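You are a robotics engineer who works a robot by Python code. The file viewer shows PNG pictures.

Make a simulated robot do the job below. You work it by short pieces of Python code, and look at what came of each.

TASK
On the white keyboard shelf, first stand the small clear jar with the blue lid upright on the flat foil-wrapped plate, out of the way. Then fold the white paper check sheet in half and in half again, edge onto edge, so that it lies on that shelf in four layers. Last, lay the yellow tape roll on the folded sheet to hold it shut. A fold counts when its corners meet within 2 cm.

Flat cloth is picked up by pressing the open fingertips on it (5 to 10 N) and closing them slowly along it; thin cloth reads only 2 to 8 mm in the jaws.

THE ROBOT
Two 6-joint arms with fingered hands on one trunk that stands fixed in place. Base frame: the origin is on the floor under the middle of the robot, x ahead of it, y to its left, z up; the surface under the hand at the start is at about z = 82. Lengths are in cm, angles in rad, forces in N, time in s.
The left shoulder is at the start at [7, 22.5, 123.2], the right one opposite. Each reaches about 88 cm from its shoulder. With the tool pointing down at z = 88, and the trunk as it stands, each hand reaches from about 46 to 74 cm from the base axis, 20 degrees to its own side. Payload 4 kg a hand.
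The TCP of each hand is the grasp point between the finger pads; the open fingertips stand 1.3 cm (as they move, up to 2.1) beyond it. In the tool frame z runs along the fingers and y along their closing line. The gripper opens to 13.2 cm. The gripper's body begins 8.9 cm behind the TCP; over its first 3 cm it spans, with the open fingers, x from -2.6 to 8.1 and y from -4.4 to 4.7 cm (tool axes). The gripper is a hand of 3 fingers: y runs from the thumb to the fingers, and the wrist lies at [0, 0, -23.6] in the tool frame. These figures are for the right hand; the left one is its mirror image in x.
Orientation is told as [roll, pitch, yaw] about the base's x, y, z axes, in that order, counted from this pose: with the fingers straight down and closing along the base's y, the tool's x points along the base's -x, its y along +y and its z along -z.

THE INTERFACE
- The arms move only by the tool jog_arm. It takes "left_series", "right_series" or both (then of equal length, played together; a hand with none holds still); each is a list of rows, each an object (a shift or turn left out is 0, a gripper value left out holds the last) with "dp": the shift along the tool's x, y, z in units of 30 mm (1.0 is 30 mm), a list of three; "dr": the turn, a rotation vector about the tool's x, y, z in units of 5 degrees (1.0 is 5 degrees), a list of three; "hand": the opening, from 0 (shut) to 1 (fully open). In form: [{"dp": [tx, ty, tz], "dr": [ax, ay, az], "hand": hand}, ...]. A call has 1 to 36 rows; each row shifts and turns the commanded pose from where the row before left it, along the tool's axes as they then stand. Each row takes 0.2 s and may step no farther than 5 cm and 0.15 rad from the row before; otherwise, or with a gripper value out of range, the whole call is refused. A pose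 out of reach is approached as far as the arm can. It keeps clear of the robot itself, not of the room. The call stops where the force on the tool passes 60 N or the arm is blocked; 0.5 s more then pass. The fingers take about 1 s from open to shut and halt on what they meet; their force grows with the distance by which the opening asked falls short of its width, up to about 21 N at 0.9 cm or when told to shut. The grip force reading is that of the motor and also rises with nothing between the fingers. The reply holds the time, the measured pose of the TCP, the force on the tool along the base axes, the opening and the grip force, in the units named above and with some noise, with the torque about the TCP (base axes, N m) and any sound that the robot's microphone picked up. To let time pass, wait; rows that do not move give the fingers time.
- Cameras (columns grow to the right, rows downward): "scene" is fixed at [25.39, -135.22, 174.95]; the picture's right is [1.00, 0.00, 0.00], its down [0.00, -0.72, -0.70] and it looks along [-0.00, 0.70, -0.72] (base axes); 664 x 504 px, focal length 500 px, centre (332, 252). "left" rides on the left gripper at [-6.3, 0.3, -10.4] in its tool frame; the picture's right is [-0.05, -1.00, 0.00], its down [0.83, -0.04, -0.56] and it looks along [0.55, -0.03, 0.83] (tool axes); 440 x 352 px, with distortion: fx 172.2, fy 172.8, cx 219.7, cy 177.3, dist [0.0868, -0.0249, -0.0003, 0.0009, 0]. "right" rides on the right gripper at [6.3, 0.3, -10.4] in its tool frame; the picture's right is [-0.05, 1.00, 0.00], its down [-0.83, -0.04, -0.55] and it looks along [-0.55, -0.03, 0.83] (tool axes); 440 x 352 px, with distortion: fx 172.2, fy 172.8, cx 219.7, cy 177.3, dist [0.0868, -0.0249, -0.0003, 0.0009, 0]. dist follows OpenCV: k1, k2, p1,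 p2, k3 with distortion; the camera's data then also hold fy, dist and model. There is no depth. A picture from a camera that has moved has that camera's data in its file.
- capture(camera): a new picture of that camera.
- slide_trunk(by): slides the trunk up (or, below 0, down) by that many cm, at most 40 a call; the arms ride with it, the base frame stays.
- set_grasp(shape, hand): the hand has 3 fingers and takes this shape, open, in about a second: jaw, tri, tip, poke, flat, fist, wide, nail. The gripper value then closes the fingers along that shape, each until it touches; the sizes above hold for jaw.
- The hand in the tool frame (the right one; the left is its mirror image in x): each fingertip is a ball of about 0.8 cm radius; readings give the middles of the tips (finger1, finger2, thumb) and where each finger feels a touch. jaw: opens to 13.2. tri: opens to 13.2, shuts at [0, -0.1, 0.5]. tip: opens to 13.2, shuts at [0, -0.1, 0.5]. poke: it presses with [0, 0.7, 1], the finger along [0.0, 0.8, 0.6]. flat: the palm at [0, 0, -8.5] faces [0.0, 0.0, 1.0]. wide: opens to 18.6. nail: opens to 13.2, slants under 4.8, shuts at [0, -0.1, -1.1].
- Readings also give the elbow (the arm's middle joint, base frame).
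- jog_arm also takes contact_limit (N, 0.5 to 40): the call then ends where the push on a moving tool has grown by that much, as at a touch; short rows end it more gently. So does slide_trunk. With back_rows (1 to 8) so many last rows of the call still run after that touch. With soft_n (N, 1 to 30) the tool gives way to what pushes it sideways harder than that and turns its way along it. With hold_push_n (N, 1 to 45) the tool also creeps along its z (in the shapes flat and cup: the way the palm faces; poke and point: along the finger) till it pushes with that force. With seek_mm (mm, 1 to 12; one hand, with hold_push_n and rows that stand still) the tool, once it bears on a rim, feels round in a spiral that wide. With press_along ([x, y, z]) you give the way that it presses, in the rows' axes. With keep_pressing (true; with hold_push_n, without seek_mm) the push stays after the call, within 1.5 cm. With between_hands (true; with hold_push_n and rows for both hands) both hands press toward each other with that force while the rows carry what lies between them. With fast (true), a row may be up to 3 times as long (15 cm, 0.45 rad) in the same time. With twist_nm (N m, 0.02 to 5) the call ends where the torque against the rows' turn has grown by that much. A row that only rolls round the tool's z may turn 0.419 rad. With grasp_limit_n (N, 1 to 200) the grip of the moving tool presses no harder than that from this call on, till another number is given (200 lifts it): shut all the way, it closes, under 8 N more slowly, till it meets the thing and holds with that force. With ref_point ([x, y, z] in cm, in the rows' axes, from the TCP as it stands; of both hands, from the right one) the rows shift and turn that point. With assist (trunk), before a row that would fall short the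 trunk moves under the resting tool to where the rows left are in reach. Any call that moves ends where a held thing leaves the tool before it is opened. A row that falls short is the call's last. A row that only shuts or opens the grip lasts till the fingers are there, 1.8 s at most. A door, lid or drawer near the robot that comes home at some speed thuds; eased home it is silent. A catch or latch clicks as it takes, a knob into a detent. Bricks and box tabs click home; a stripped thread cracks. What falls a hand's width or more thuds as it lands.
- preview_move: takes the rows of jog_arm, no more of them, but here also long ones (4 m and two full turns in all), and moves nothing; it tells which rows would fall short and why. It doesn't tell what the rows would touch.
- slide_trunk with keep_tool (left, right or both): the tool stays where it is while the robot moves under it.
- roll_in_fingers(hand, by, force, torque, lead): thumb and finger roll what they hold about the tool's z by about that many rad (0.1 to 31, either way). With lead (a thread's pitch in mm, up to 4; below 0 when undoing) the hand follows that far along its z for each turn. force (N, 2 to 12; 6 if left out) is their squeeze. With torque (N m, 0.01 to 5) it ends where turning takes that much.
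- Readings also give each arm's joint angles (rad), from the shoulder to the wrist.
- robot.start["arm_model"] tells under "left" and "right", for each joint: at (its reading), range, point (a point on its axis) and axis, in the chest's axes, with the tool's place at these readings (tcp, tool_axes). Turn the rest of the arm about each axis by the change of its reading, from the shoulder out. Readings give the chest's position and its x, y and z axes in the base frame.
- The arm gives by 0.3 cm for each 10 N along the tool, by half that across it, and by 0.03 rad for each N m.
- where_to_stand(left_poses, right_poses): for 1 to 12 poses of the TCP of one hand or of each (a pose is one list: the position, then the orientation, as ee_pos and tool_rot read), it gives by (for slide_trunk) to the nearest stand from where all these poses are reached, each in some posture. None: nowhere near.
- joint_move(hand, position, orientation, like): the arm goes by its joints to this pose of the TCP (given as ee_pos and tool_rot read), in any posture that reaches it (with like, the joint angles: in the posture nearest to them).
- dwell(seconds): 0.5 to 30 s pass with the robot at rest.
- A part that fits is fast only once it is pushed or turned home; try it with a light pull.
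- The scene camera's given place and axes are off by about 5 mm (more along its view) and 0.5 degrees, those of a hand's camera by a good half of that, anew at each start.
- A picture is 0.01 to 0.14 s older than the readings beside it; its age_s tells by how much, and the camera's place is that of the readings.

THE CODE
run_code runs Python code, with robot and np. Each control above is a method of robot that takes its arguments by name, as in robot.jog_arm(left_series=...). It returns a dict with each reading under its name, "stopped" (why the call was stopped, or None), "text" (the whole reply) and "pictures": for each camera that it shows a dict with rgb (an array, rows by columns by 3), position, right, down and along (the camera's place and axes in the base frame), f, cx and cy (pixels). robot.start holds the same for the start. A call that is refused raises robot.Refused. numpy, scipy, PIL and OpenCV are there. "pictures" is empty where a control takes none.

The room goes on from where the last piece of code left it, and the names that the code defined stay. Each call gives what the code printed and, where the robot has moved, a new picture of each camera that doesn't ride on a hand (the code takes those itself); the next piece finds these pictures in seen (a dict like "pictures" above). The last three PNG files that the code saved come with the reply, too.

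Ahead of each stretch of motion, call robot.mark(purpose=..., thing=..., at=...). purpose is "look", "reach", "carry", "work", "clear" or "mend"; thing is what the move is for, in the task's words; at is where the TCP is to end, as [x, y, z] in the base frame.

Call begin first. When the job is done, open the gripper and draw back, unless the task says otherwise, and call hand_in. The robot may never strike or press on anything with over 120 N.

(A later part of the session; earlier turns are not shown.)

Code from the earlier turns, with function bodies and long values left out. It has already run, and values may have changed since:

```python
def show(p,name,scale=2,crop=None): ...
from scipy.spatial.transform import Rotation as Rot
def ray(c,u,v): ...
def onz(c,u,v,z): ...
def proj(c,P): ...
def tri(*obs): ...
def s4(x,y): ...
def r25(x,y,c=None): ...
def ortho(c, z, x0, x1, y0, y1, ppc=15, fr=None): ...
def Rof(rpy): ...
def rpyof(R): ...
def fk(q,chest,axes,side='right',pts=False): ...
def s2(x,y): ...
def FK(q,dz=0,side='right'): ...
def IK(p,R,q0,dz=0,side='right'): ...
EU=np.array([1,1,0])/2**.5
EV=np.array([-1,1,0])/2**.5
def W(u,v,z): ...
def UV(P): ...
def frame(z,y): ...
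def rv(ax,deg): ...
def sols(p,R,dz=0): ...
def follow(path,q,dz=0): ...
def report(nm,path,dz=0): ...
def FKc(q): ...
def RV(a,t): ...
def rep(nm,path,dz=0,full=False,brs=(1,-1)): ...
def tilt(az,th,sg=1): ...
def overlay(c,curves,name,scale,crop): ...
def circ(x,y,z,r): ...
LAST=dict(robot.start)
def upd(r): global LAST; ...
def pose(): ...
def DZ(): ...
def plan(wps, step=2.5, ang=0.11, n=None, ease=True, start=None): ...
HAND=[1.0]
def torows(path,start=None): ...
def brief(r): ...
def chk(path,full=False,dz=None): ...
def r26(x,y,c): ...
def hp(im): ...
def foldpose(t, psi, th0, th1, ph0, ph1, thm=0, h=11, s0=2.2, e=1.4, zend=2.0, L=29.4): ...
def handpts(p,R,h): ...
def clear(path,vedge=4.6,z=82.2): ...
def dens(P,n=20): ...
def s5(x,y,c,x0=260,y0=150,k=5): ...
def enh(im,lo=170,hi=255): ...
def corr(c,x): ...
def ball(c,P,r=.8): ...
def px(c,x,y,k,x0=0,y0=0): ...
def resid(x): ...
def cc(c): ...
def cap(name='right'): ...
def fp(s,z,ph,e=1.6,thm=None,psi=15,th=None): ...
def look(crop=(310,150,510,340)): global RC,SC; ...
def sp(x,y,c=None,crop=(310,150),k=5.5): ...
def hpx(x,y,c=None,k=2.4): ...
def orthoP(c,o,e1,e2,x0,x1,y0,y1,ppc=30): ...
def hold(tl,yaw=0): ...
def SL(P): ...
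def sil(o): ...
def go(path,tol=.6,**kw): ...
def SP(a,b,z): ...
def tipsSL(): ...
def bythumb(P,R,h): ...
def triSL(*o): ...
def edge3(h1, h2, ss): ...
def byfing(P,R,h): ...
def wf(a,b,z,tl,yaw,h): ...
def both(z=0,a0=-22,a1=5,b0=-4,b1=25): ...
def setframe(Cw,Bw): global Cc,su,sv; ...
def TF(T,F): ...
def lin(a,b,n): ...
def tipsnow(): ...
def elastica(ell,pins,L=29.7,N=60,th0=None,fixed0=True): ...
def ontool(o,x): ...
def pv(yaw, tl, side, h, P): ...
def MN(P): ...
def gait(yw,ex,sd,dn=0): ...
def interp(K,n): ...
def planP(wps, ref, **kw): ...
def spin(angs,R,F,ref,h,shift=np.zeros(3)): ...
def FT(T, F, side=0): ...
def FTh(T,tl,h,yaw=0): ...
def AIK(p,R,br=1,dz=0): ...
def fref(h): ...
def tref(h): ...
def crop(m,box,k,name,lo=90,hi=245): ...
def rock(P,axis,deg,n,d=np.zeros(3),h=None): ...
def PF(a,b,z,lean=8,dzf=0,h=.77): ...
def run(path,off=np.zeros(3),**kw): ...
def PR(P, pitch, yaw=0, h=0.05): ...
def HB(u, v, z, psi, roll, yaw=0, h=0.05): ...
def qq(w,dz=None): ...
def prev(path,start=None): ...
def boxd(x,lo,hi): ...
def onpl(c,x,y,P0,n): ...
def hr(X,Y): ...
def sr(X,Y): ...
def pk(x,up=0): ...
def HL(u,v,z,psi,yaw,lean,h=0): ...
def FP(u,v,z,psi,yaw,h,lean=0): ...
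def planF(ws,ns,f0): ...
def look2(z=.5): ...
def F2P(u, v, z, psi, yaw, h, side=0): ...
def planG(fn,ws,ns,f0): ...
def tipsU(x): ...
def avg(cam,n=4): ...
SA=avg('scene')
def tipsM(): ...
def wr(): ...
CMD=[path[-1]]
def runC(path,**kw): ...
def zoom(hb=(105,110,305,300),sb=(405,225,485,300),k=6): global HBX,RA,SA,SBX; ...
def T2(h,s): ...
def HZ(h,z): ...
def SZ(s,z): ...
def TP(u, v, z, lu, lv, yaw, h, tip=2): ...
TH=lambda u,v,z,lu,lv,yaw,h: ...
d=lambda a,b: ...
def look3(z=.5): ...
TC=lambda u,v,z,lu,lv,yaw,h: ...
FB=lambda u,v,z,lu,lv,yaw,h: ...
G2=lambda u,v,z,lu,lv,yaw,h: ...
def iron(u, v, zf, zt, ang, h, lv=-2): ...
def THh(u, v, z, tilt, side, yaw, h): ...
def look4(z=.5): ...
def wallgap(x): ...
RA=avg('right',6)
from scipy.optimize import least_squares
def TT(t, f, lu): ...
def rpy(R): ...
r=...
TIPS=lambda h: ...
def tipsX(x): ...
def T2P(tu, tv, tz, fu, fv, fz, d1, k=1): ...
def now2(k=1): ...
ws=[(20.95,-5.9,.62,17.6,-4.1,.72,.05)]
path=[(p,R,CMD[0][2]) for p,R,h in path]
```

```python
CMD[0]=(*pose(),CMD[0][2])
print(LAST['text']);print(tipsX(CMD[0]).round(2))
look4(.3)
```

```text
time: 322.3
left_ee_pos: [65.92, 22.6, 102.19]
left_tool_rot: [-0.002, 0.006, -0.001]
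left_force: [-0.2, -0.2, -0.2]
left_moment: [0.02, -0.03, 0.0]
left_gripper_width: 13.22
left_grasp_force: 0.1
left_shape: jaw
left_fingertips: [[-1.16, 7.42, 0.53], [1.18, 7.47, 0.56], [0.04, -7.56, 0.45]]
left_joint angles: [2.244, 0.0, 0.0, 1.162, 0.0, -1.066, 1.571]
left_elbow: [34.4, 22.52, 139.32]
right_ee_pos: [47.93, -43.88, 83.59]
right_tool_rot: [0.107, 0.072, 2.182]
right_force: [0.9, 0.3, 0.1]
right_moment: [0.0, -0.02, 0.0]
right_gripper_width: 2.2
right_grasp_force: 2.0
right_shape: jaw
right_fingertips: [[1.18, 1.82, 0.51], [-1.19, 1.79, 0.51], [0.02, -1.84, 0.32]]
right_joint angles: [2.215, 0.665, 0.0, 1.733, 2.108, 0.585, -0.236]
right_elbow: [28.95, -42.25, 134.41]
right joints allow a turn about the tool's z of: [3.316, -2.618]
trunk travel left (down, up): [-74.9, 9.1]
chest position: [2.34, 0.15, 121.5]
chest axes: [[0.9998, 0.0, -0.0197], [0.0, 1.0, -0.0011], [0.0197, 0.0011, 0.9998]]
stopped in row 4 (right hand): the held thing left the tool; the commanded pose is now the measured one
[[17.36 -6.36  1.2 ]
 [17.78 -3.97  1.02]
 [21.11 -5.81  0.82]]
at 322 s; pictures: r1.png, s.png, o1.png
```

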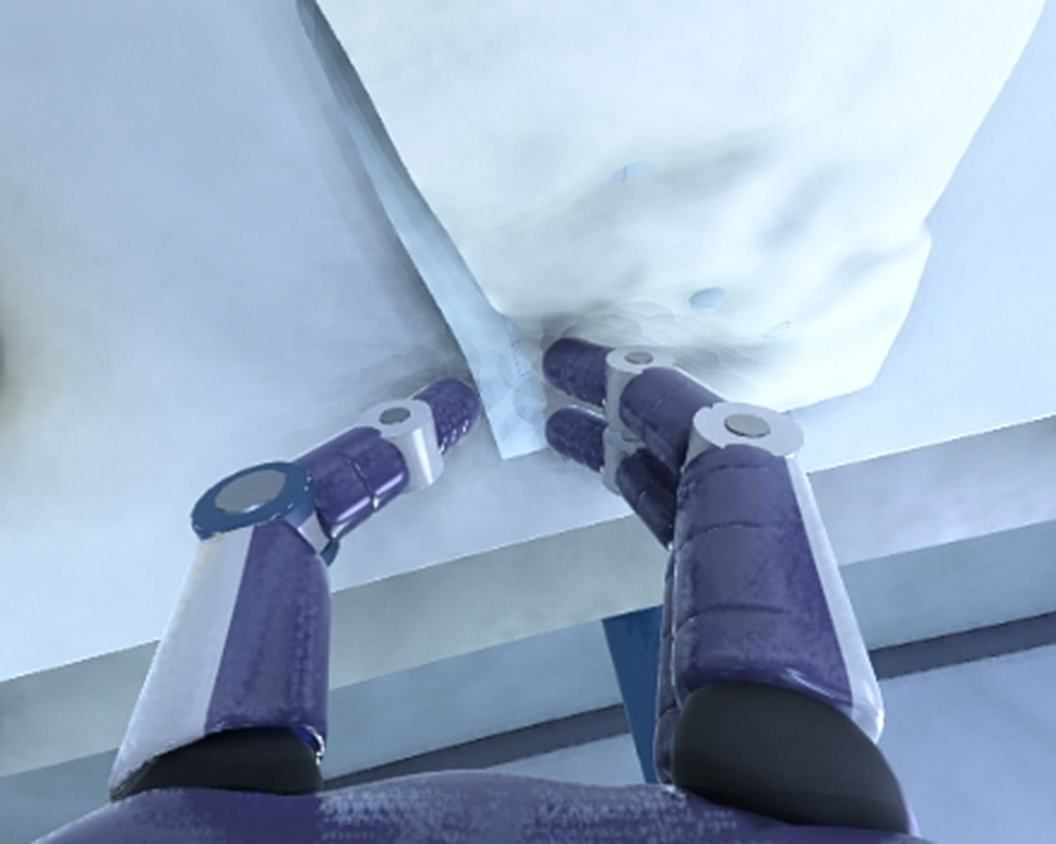

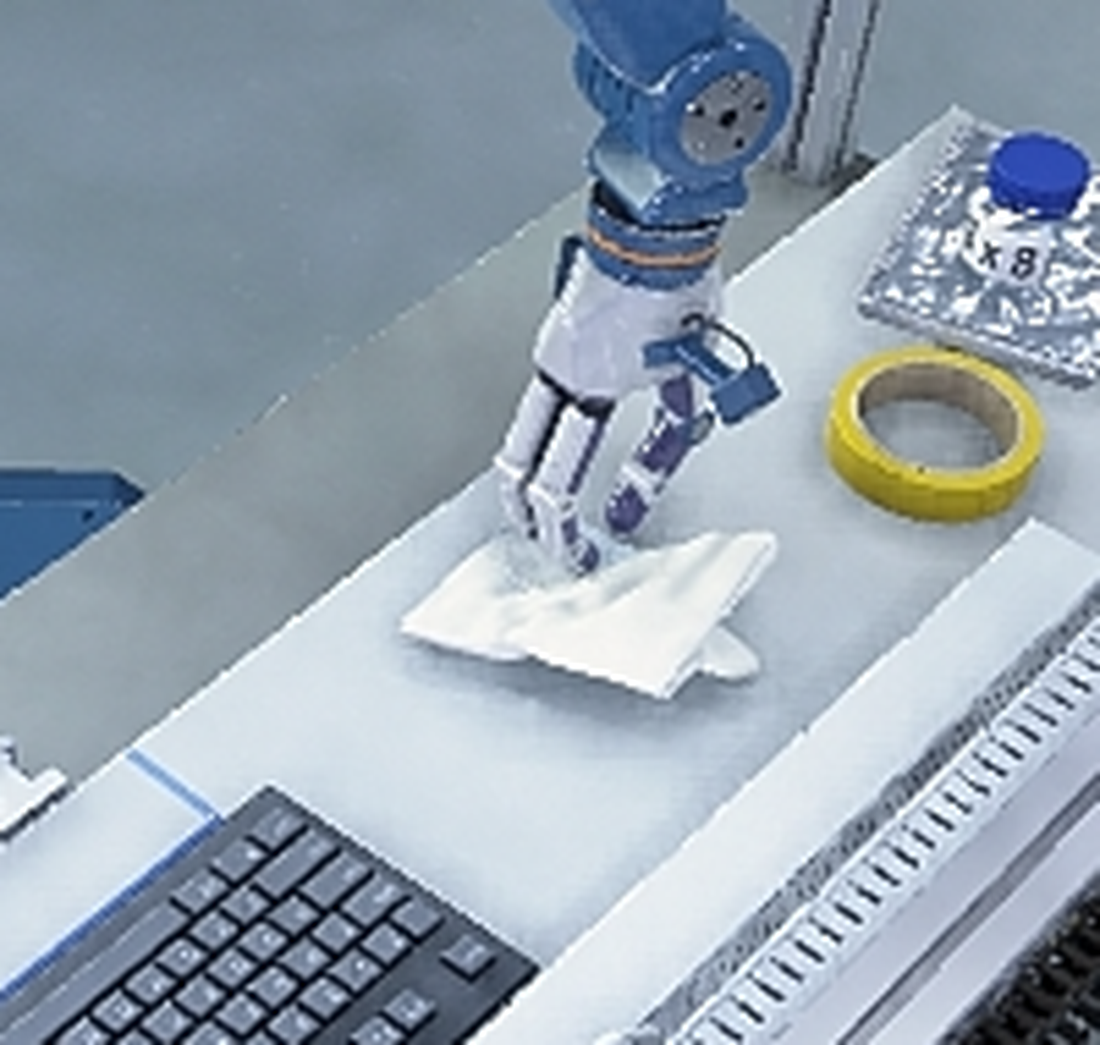

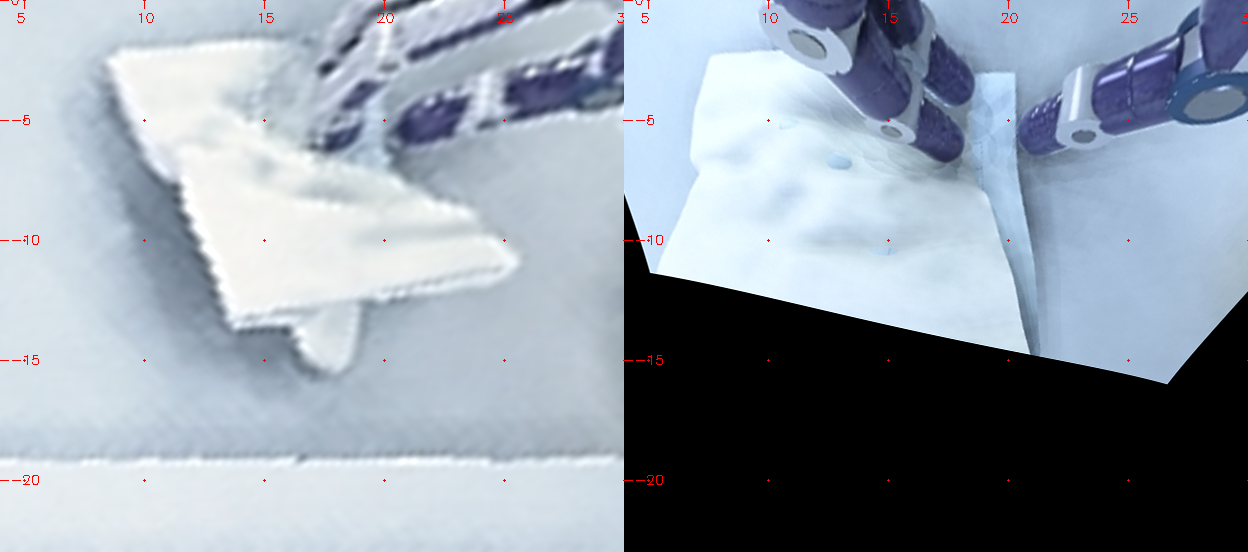

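```python
def touch():
    for l in LAST['text'].split('\n'):
        if l.startswith('right_touch'): return l[13:]
def runC(path,**kw):
    r=upd(robot.jog_arm(right_series=torows(path,CMD[0][:2]),**kw));HAND[0]=path[-1][2];CMD[0]=path[-1]
    if r['stopped']: CMD[0]=(*pose(),path[-1][2])
    print('t',r['time'],'stop',r['stopped'],'w',r['right_gripper_width'],'gf',r['right_grasp_force'],'q',r['right_joint angles'])
    print(tipsM(),wr(),'mean',r.get('right_mean force'),'touch',touch());return r
hh=CMD[0][2]
path=planG(T2P,[(21.11,-5.81,.66,17.78,-3.97,.62,.08)],(2,),now2())
path=[(p,R,hh) for p,R,h in path]
r=runC(path+[path[-1]]*3)
```

```text
t 323.7 stop None w 2.02 gf 0.0 q [2.239, 0.742, 0.0, 1.737, 2.138, 0.553, -0.323]
[[17.38, -6.2, 0.99], [17.84, -3.9, 0.9], [21.15, -5.72, 0.99]] ('F uvz', array([-1.2, -0.1,  4.3]), 'M uvz', array([0.01, 0.04, 0.  ])) mean [-0.51, -0.66, 4.88] touch [-, -, [-0.44, -2.08, 1.42]]
at 324 s; pictures: scene
```

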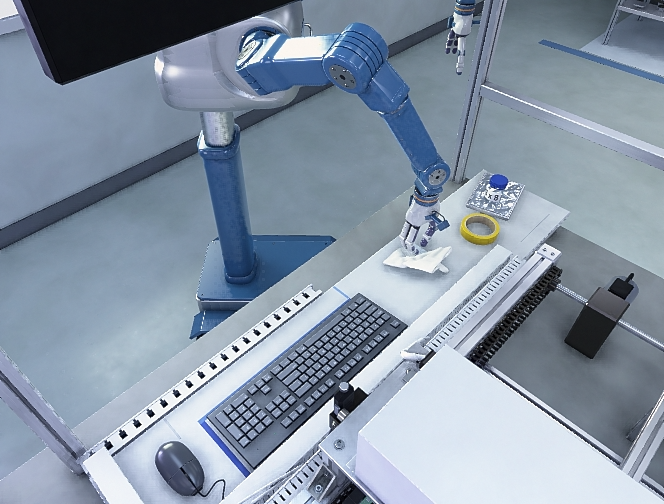

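```python
a=np.array(now2());T2P(*a);x0=T2P.x.copy();print(x0)
path=[]
for i in range(1,5):
    s=i/4
    path.append(TH(a[0],a[1]-.3*s,a[2]+.03*s,x0[0]+1.5*s,x0[1],x0[2]-2*s,hh-.027*i))
for x in path: print(tipsX(x).round(2).tolist())
r=runC(path+[path[-1]]*3,grasp_limit_n=7)
look4(.3)
```

```text
[ 1.9   1.57 79.74  0.14]
[[17.69, -6.48, 0.72], [18.14, -4.08, 0.64], [21.11, -5.89, 0.67]]
[[18.03, -6.59, 0.73], [18.51, -4.2, 0.65], [21.11, -5.96, 0.67]]
[[18.38, -6.71, 0.75], [18.87, -4.33, 0.65], [21.11, -6.04, 0.68]]
[[18.72, -6.84, 0.75], [19.23, -4.46, 0.66], [21.11, -6.11, 0.69]]
t 325.9 stop stopped in row 7 (right hand): the held thing left the tool; the commanded pose is now the measured one w 0.42 gf 0.2 q [2.21, 0.684, 0.0, 1.698, 2.224, 0.564, -0.335]
[[18.73, -6.71, 0.93], [19.22, -4.4, 0.93], [20.91, -6.02, 0.84]] ('F uvz', array([-1. , -0. ,  1.8]), 'M uvz', array([-0.01,  0.01,  0.02])) mean [-0.06, 0.02, 0.09] touch [-, -, [-0.48, -1.21, 1.37]]
at 326 s; pictures: scene, r1.png, s.png, o1.png
```

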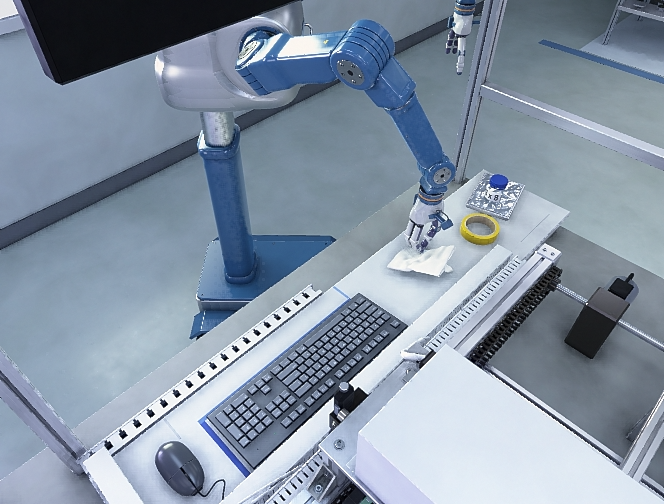

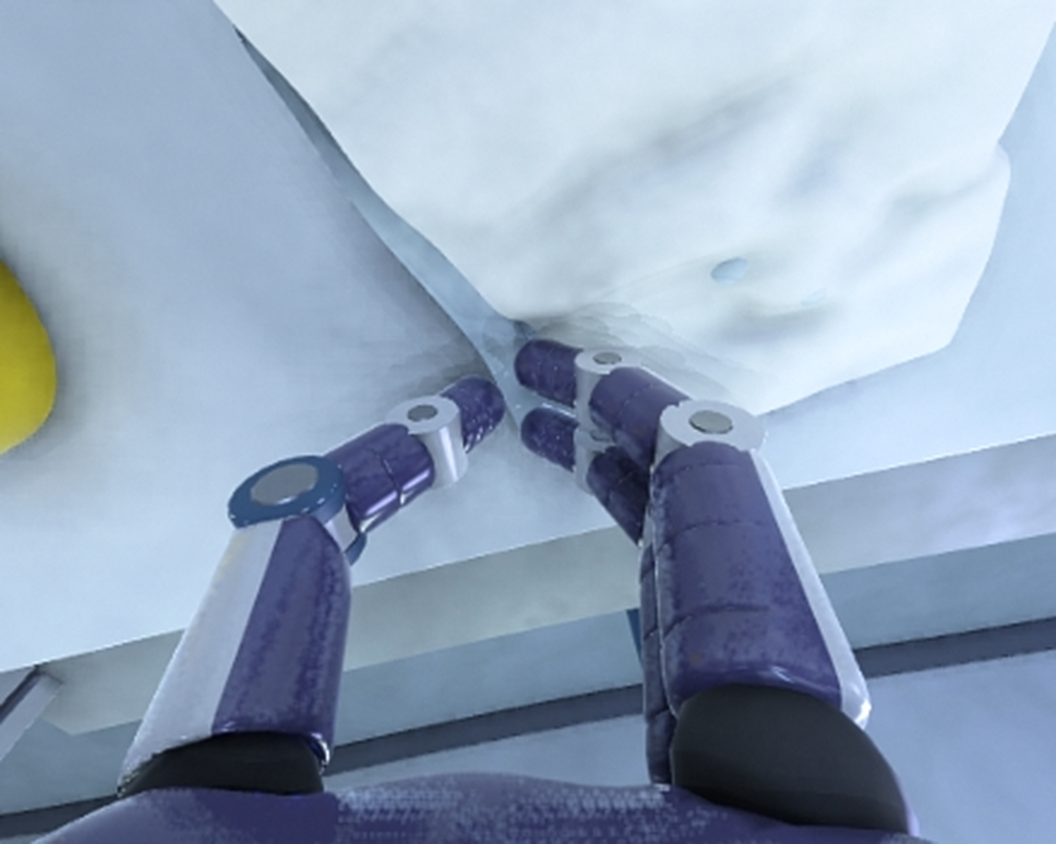

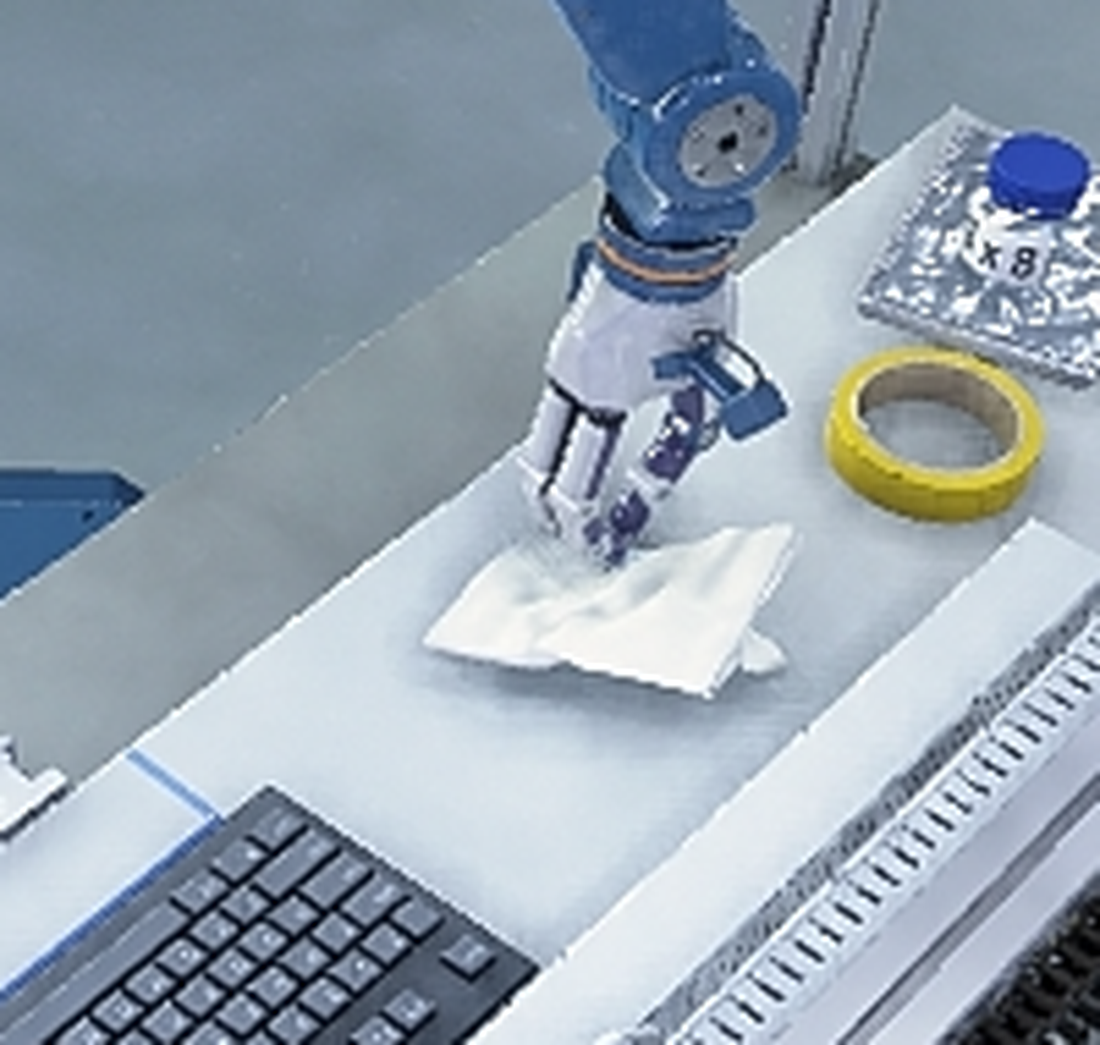

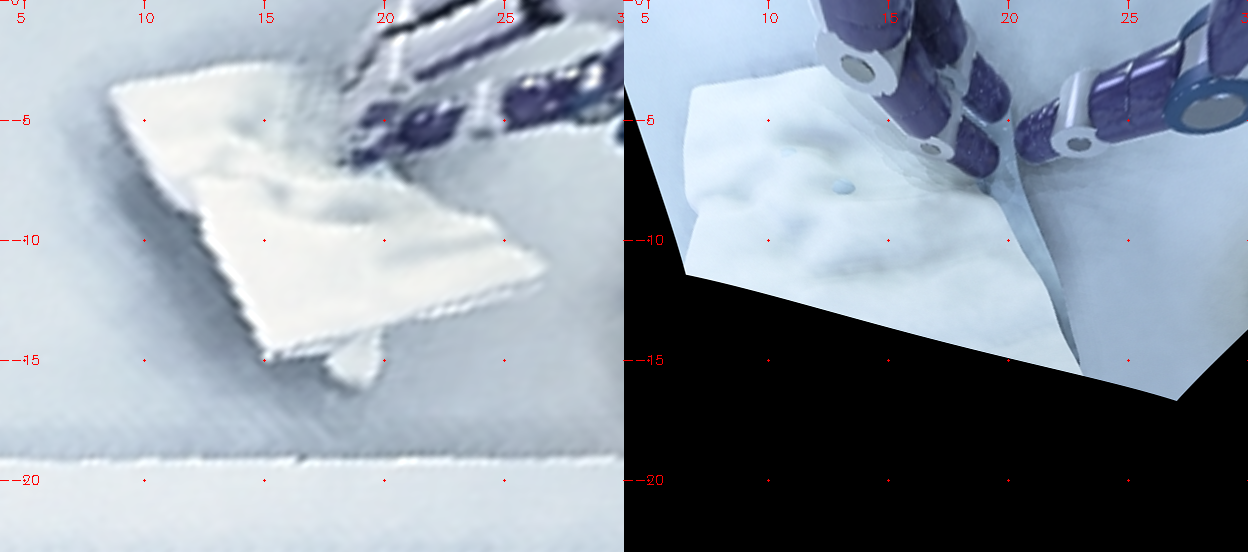

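```python
zoom(hb=(150,70,330,205),sb=(380,225,460,292),k=6)
crop(RA['m'],(150,70,330,205),6,'c1.png',90,250)
```

```text
at 326 s; pictures: c2.png, c1.png
```

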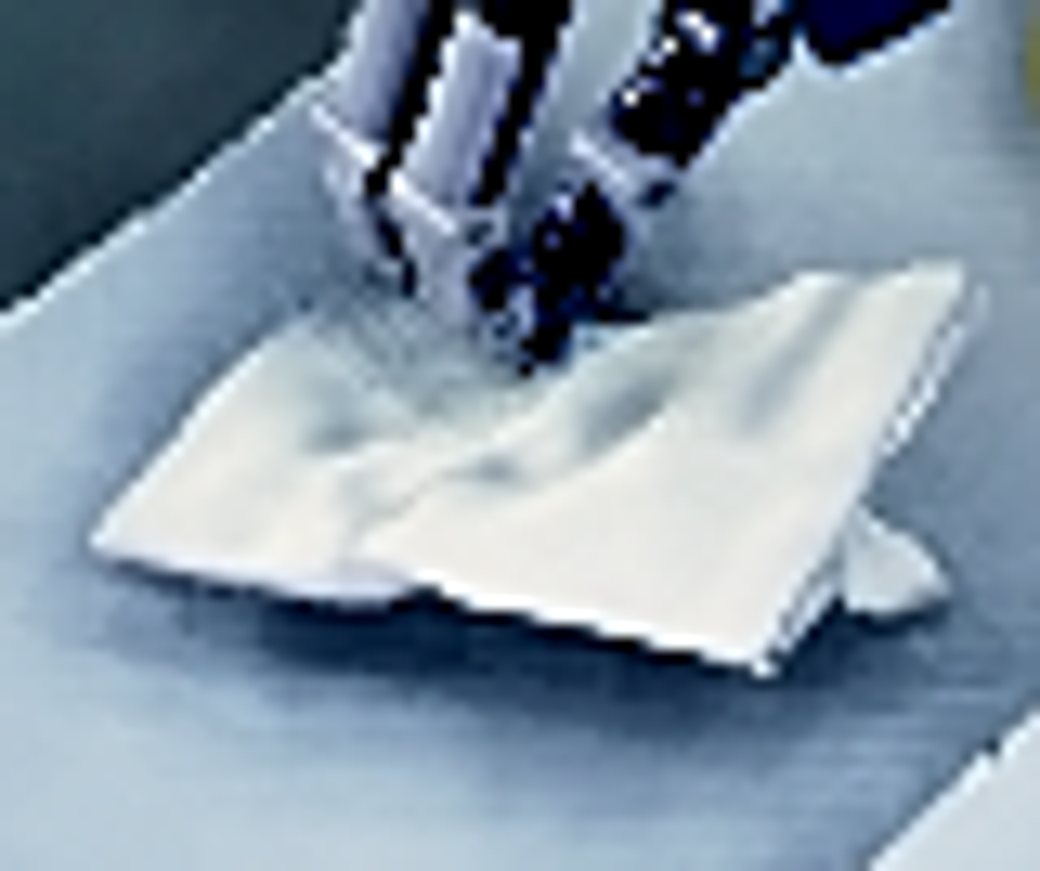

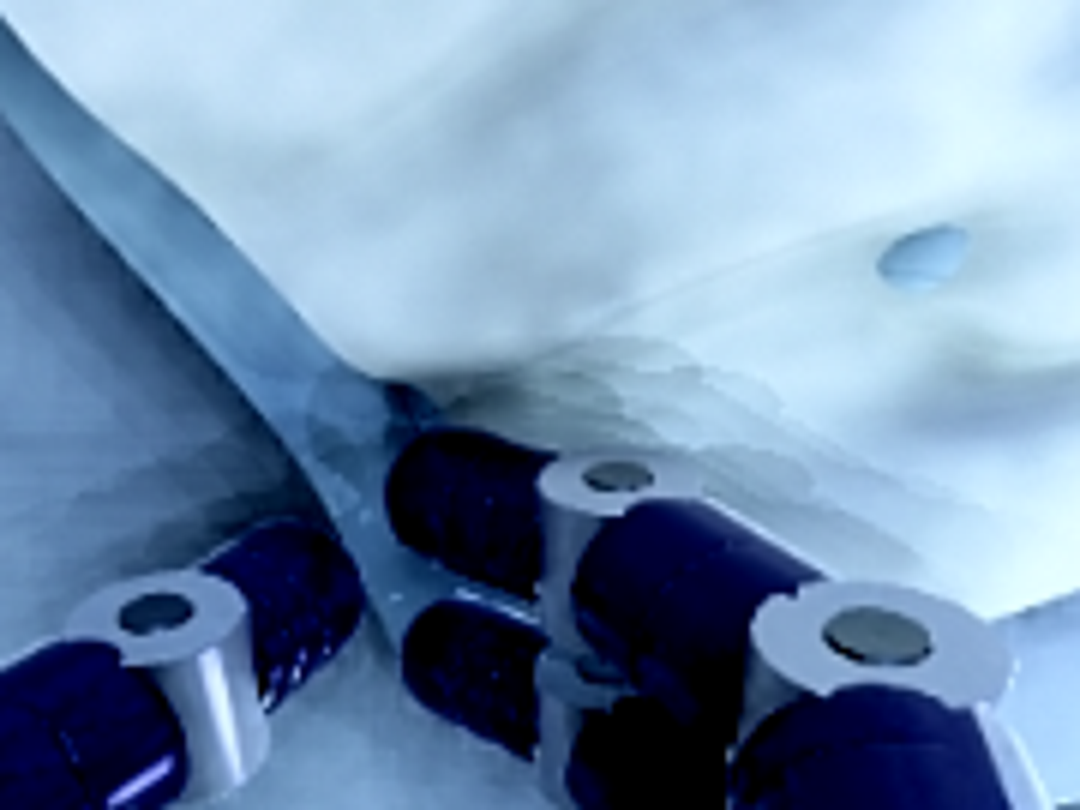

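```python
def parFB(x):
    c=UV(x[0])-[0,0,82.15]
    def res(a): return Rot.from_matrix(FB(*c,a[0],a[1],a[2],x[2])[1].T@x[1]).as_rotvec()
    y=np.degrees(np.arctan2(*(lambda d:(-d@EU,d@EV))(x[1][:,1])));y=(y+120)%360-120
    s=least_squares(res,[0,0,y]);return (*c,*s.x,x[2])
f0=parFB(CMD[0]);print(np.round(f0,2))
ws=[(f0[0]+1.3,f0[1],2.8,4,1,80,f0[6]),(23.3,-6.2,6.0,6,1,105,.15),(23.0,-7.5,9.8,6,1,148,.33),(20.8,-8.5,11.3,4,0,183,.45)]
path=planG(FB,ws,(3,5,7,6),f0);path+=[path[-1]]
chk(path);prev(path,CMD[0][:2])
for x in path[1::3]: print(tipsX(x).round(1).tolist())
```

```text
[19.98 -5.8   1.36  3.29  1.18 78.14  0.04]
rows 22 margin 0.46@14 top elbow uvz [  8.34   9.18 138.11] end q [ 2.43  0.7   1.63  2.34  0.84 -2.31]
every row is in reach
[[19.6, -6.8, 1.9], [20.0, -4.4, 1.8], [22.0, -6.0, 1.8]]
[[21.0, -7.0, 3.6], [21.1, -4.6, 3.6], [23.6, -6.0, 3.5]]
[[21.8, -7.8, 5.7], [21.2, -5.5, 5.7], [25.1, -5.7, 5.4]]
[[21.9, -9.0, 7.5], [20.6, -6.9, 7.6], [25.2, -5.4, 7.2]]
[[22.2, -10.3, 9.0], [20.3, -8.8, 9.2], [24.8, -5.0, 8.8]]
[[22.6, -11.3, 10.0], [20.3, -10.5, 10.2], [23.7, -4.7, 9.9]]
[[22.3, -12.0, 10.6], [19.9, -11.9, 10.8], [21.5, -4.6, 10.7]]
at 326 s; pictures: scene
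```

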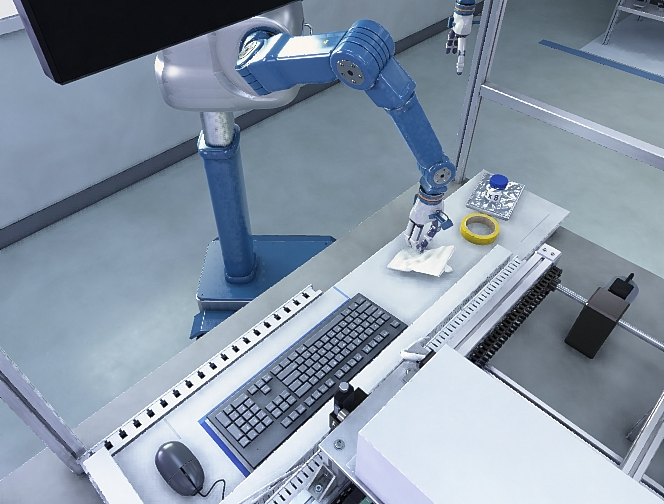

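```python
ws=[(f0[0]+1.6,f0[1],2.6,6,1,80,f0[6]),(24.5,-6.2,6.0,8,1,105,.15),(24.0,-7.5,10.0,6,1,148,.33),(20.8,-8.5,11.3,4,0,183,.45)]
path=planG(FB,ws,(3,5,7,6),f0);path+=[path[-1]]
chk(path)
robot.mark(purpose='mend',thing='white paper check sheet',at=path[-1][0].round(1).tolist())
r=runC(path,grasp_limit_n=2)
look4(.3)
```

```text
rows 22 margin 0.40@7 top elbow uvz [  9.77   9.36 138.23] end q [ 2.43  0.7   1.63  2.34  0.84 -2.31]
t 330.9 stop None w 5.9 gf 0.1 q [2.429, 0.693, 0.0, 1.646, 2.332, 0.834, -2.293]
[[22.35, -11.97, 10.64], [19.96, -12.21, 10.79], [20.68, -4.47, 10.87]] ('F uvz', array([ 0.1, -0.2,  0.1]), 'M uvz', array([ 0.02, -0.01,  0.  ])) mean None touch None
at 331 s; pictures: scene, r1.png, s.png, o1.png
```

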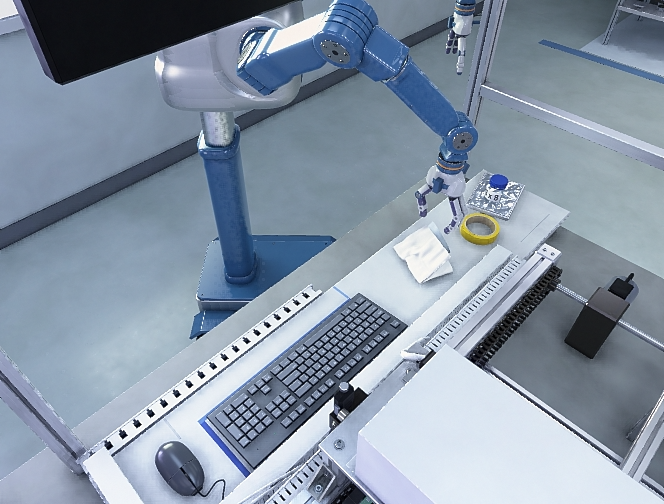

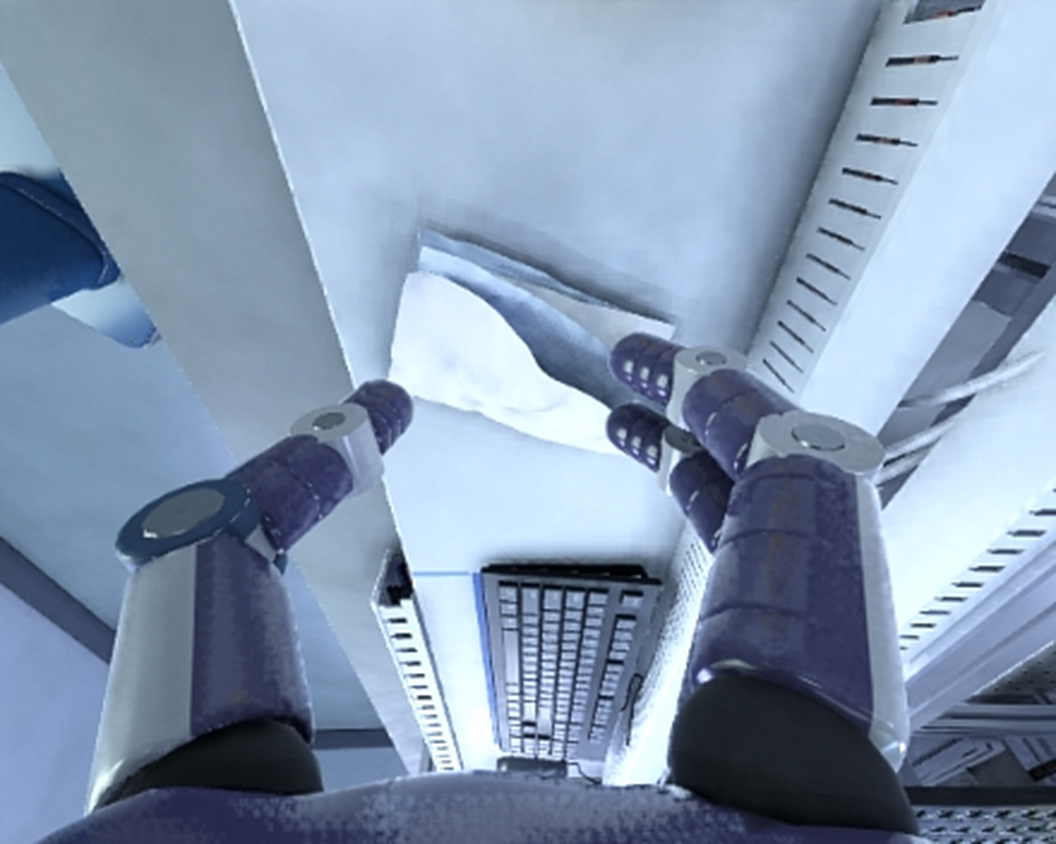

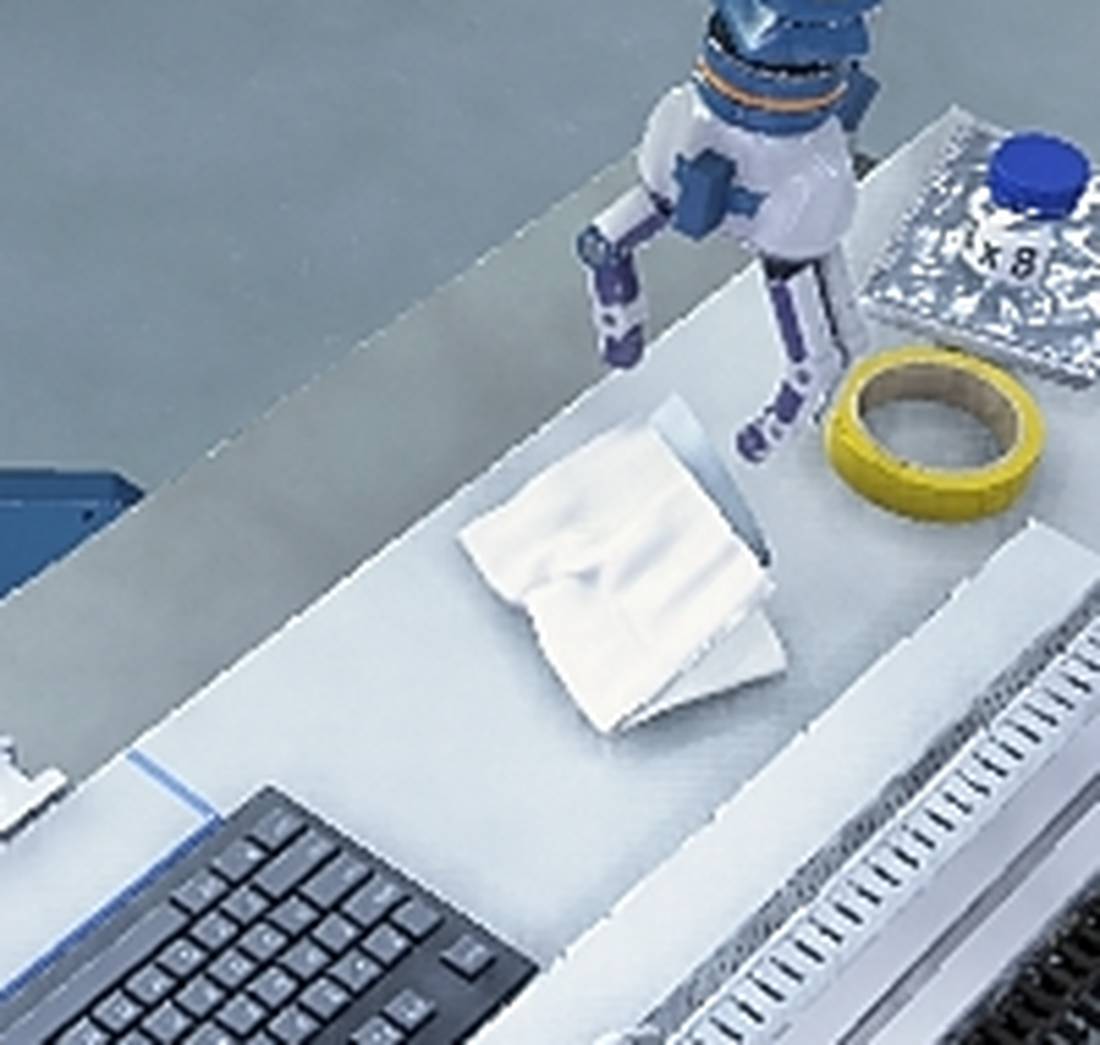

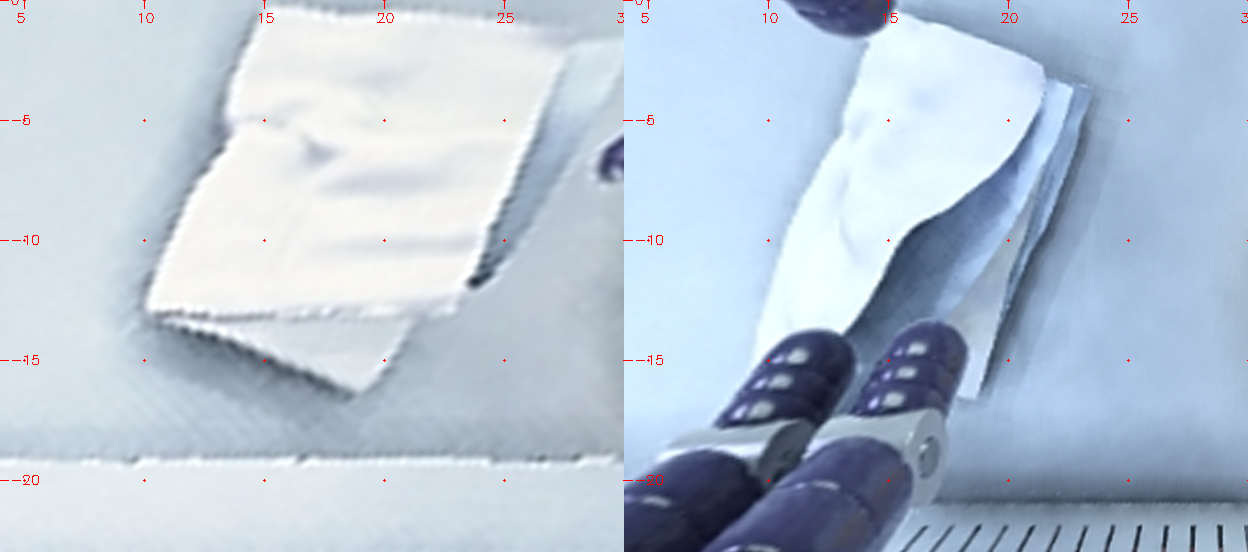

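```python
zoom(hb=(150,80,295,200),sb=(385,215,460,290),k=8)
crop(RA['m'],(150,80,295,200),8,'c1.png',90,250)
```

```text
at 331 s; pictures: c2.png, c1.png
```

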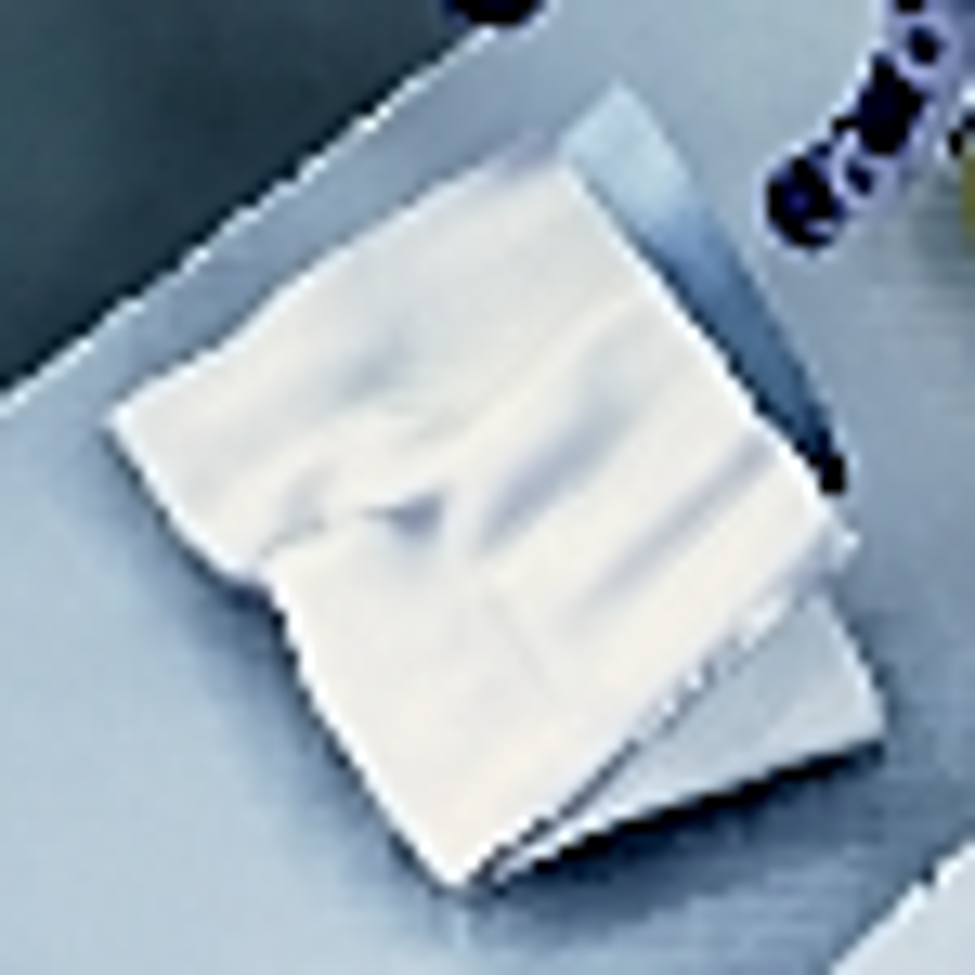

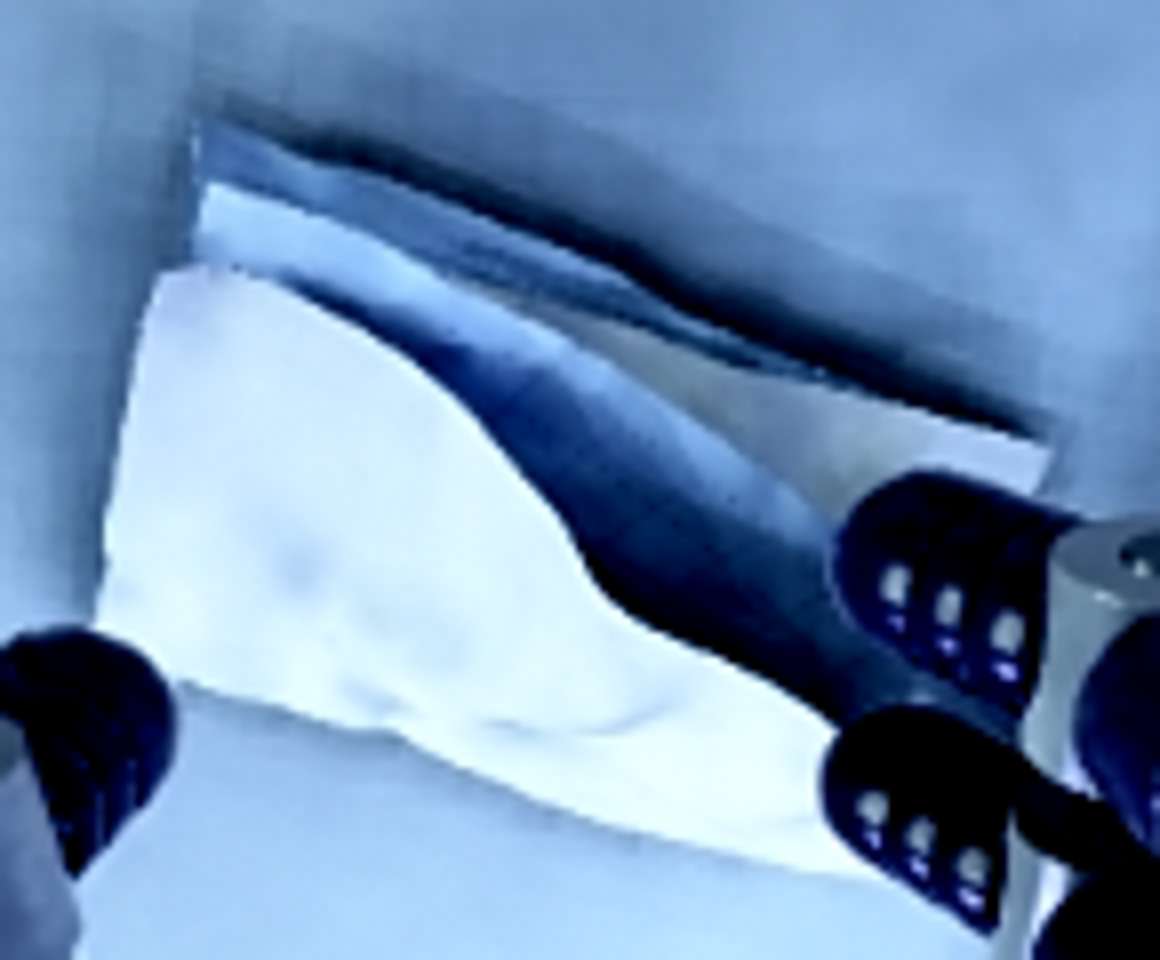

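```python
print('Dp',T2((205,182),(620,85)))
print('D',T2((160,272),(535,135)),T2((160,272),(555,150)))
print('botrim',T2((1055,445),(885,742)))
print('A',[HZ((198,118),z).tolist() for z in (0,.3,.6,1)])
print('kink',[SZ((105,420),z).tolist() for z in (.3,.6)],'vertex',[SZ((455,885),z).tolist() for z in (.3,.8)],'notch',T2((390,732),(265,575)))
print('toprim',[SZ((858,540),z).tolist() for z in (5,6,7)])
print('L1 edge',[HZ(p,.3).tolist() for p in [(310,160),(480,215),(650,295),(830,372)]])
print('L2 edge',[HZ(p,.8).tolist() for p in [(480,290),(640,330),(740,368)]])
print('L3 edge',[[HZ(p,z).tolist() for p in [(370,232),(560,338),(700,425),(830,520)]] for z in (4,5,6)])
print('L3 edge s',[[SZ(p,z).tolist() for p in [(680,165),(745,280),(810,390),(845,480)]] for z in (4,5,6)])
```

```text
Dp (array([24.3, -5.1,  6.3]), 0.02)
D (array([23.1, -4.1,  5.2]), 0.02) (array([23.1, -4.3,  5.1]), 0.23)
botrim (array([ 18.7, -16.6,   0.4]), 0.04)
A [[23.4, -3.6], [23.5, -3.7], [23.6, -3.7], [23.7, -3.8]]
kink [[15.0, -0.3], [14.7, -0.5]] vertex [[10.2, -12.9], [9.8, -13.1]] notch (array([13.4, -5.6,  0.9]), 0.02)
toprim [[18.6, -15.1], [17.7, -15.5], [16.8, -16.0]]
L1 edge [[23.0, -5.1], [22.3, -7.5], [21.2, -10.0], [20.0, -12.9]]
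L2 edge [[21.4, -7.5], [20.8, -9.9], [20.2, -11.4]]
L3 edge [[[23.2, -6.4], [21.9, -8.7], [20.7, -10.5], [19.3, -12.4]], [[23.5, -6.5], [22.3, -8.7], [21.2, -10.4], [19.9, -12.2]], [[23.8, -6.7], [22.6, -8.7], [21.6, -10.3], [20.4, -12.0]]]
L3 edge s [[[25.6, -6.0], [23.8, -8.9], [22.2, -11.6], [20.6, -13.5]], [[24.6, -6.5], [22.8, -9.4], [21.2, -12.1], [19.7, -14.0]], [[23.6, -7.1], [21.9, -9.9], [20.3, -12.6], [18.8, -14.4]]]
at 331 s; pictures: none, as the robot has not moved
```

```python
VX=np.array([10.0,-13.0]);ER=np.array([np.cos(np.radians(-21)),np.sin(np.radians(-21))]);EW=np.array([-ER[1],ER[0]])
rw=lambda p:np.r_[(np.array(p[:2])-VX)@ER,(np.array(p[:2])-VX)@EW,p[2:]].round(1)
uv=lambda r,w:VX+r*ER+w*EW
def curve(hp,sc):
    sc=np.array(sc,float);S=np.vstack([np.linspace(sc[i],sc[i+1],15) for i in range(len(sc)-1)]);out=[]
    for h in hp:
        c=[tri(px(RA,h[0],h[1],HBX[2],HBX[0],HBX[1]),px(SA,s[0],s[1],SBX[2],SBX[0],SBX[1])) for s in S]
        P,e=min(c,key=lambda x:x[1][0]);out.append((rw(UV(P)-[0,0,82.15]).tolist(),e[0]))
    return out
print('L4',curve([(270,280),(400,350),(470,410),(590,575),(700,660),(835,730)],[(540,135),(660,290),(760,425),(835,515)]))
print('L3',curve([(370,232),(560,338),(700,425),(830,520)],[(620,85),(680,165),(745,280),(810,390),(848,480)]))
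```

```text
L4 [([9.3, 11.8, 4.9], 0.02), ([9.1, 10.1, 5.0], 0.05), ([8.8, 9.2, 5.3], 0.03), ([7.9, 7.3, 6.7], 0.05), ([7.5, 5.6, 7.0], 0.02), ([7.3, 3.7, 7.3], 0.03)]
L3 [([10.6, 10.9, 6.1], 0.02), ([10.3, 8.6, 6.0], 0.0), ([9.9, 6.7, 6.0], 0.01), ([9.4, 4.8, 6.2], 0.01)]
at 331 s; pictures: none, as the robot has not moved
```

```python
def PK(r,w,z,lr,lw,yaw,h,tip=0):
    c=uv(r,w);l=lr*ER+lw*EW;return TP(c[0],c[1],z,l[0],l[1],yaw,h,tip)
def parPK(x,tip=0):
    t=tipsX(x)[tip];a=parFB(x);l=np.array(a[3:5]);q=np.array(t[:2])-VX
    return (q@ER,q@EW,t[2],l@ER,l@EW,a[5],x[2])
def tipsR(x=None):
    T=tipsX(x) if x is not None else tipsM()
    return [np.round([(np.array(t[:2])-VX)@ER,(np.array(t[:2])-VX)@EW,t[2]],2).tolist() for t in T]
f0=parPK(CMD[0]);print(np.round(f0,2))
ws=[(5.85,1.5,9.3,-10,0,133,.1),(5.8,1.5,6.9,-10,0,132,.1),(7.4,1.5,4.5,-6,0,132,.1),(8.05,1.5,2.7,-2,0,132,.1),(8.25,1.5,1.15,0,0,132,.1)]
path=planG(PK,ws,(9,4,3,3,3),f0);path+=[path[-1]]*2
chk(path);print(min(wallgap(x) for x in path))
for x in path[2::3]: print(tipsR(x))
robot.mark(purpose='work',thing='white paper check sheet',at=path[-1][0].round(1).tolist())
r=runC(path,grasp_limit_n=2);print(tipsR())
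look4(.3)
```

```text
[ 11.08   5.11  10.68   3.73   1.43 183.     0.45]
rows 24 margin 0.30@21 top elbow uvz [  3.77   8.92 137.27] end q [ 2.12  0.73  1.4   2.56  0.66 -1.7 ]
3.78
[[8.44, 3.27, 10.5], [6.0, 3.31, 10.36], [7.31, 8.59, 10.47]]
[[6.59, 1.98, 10.01], [4.3, 2.76, 9.68], [6.58, 5.84, 10.1]]
[[5.85, 1.5, 9.3], [3.69, 2.57, 8.92], [6.07, 4.77, 9.44]]
[[5.8, 1.5, 7.61], [3.66, 2.6, 7.24], [6.07, 4.76, 7.76]]
[[6.85, 1.5, 5.27], [4.69, 2.61, 4.98], [7.13, 4.76, 5.41]]
[[7.9, 1.5, 3.26], [5.73, 2.61, 3.14], [8.19, 4.76, 3.38]]
[[8.22, 1.5, 1.64], [6.05, 2.61, 1.62], [8.51, 4.76, 1.74]]
[[8.25, 1.5, 1.15], [6.08, 2.61, 1.15], [8.54, 4.76, 1.25]]
Traceback (most recent call last):
  File "code223", line 15, in <module>
    r=runC(path,grasp_limit_n=2);print(tipsR())
  File "code214", line 5, in runC
    r=upd(robot.jog_arm(right_series=torows(path,CMD[0][:2]),**kw));HAND[0]=path[-1][2];CMD[0]=path[-1]
          ~~~~~~~~~~~~~^^^^^^^^^^^^^^^^^^^^^^^^^^^^^^^^^^^^^^^^^^^
Refused: row 1 steps farther than a row can; nothing moved
at 331 s; pictures: scene
```

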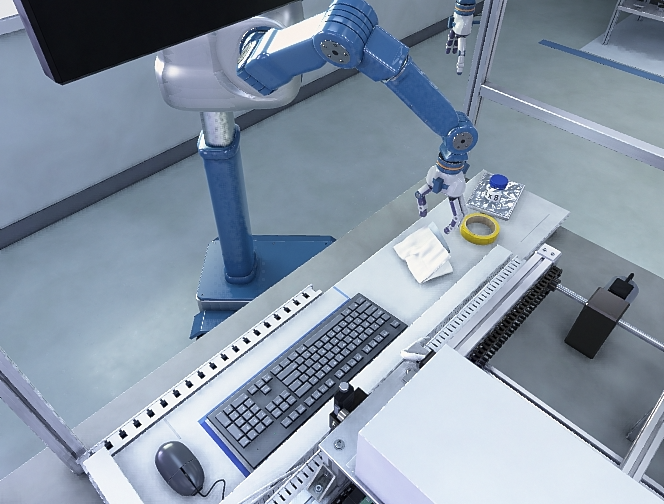

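```python
def steps(path):
    rows=torows(path,CMD[0][:2]);return round(max(np.linalg.norm(r['dr']) for r in rows)*np.radians(5),3)
path=planG(PK,ws,(12,4,3,3,3),f0);path+=[path[-1]]*2
print(steps(path))
r=runC(path,grasp_limit_n=2);print(tipsR())
look4(.3)
```

```text
0.126
t 336.4 stop None w 1.28 gf 0.0 q [2.122, 0.73, 0.0, 1.408, 2.55, 0.66, -1.686]
[[18.28, -14.55, 1.28], [16.64, -12.71, 1.26], [19.71, -11.53, 1.31]] ('F uvz', array([ 0.1, -1.1,  1.9]), 'M uvz', array([-0.01,  0.01, -0.02])) mean [0.21, -0.23, 1.82] touch None
[[8.29, 1.52, 1.28], [6.1, 2.65, 1.26], [8.54, 4.85, 1.31]]
at 336 s; pictures: scene, r1.png, s.png, o1.png
```

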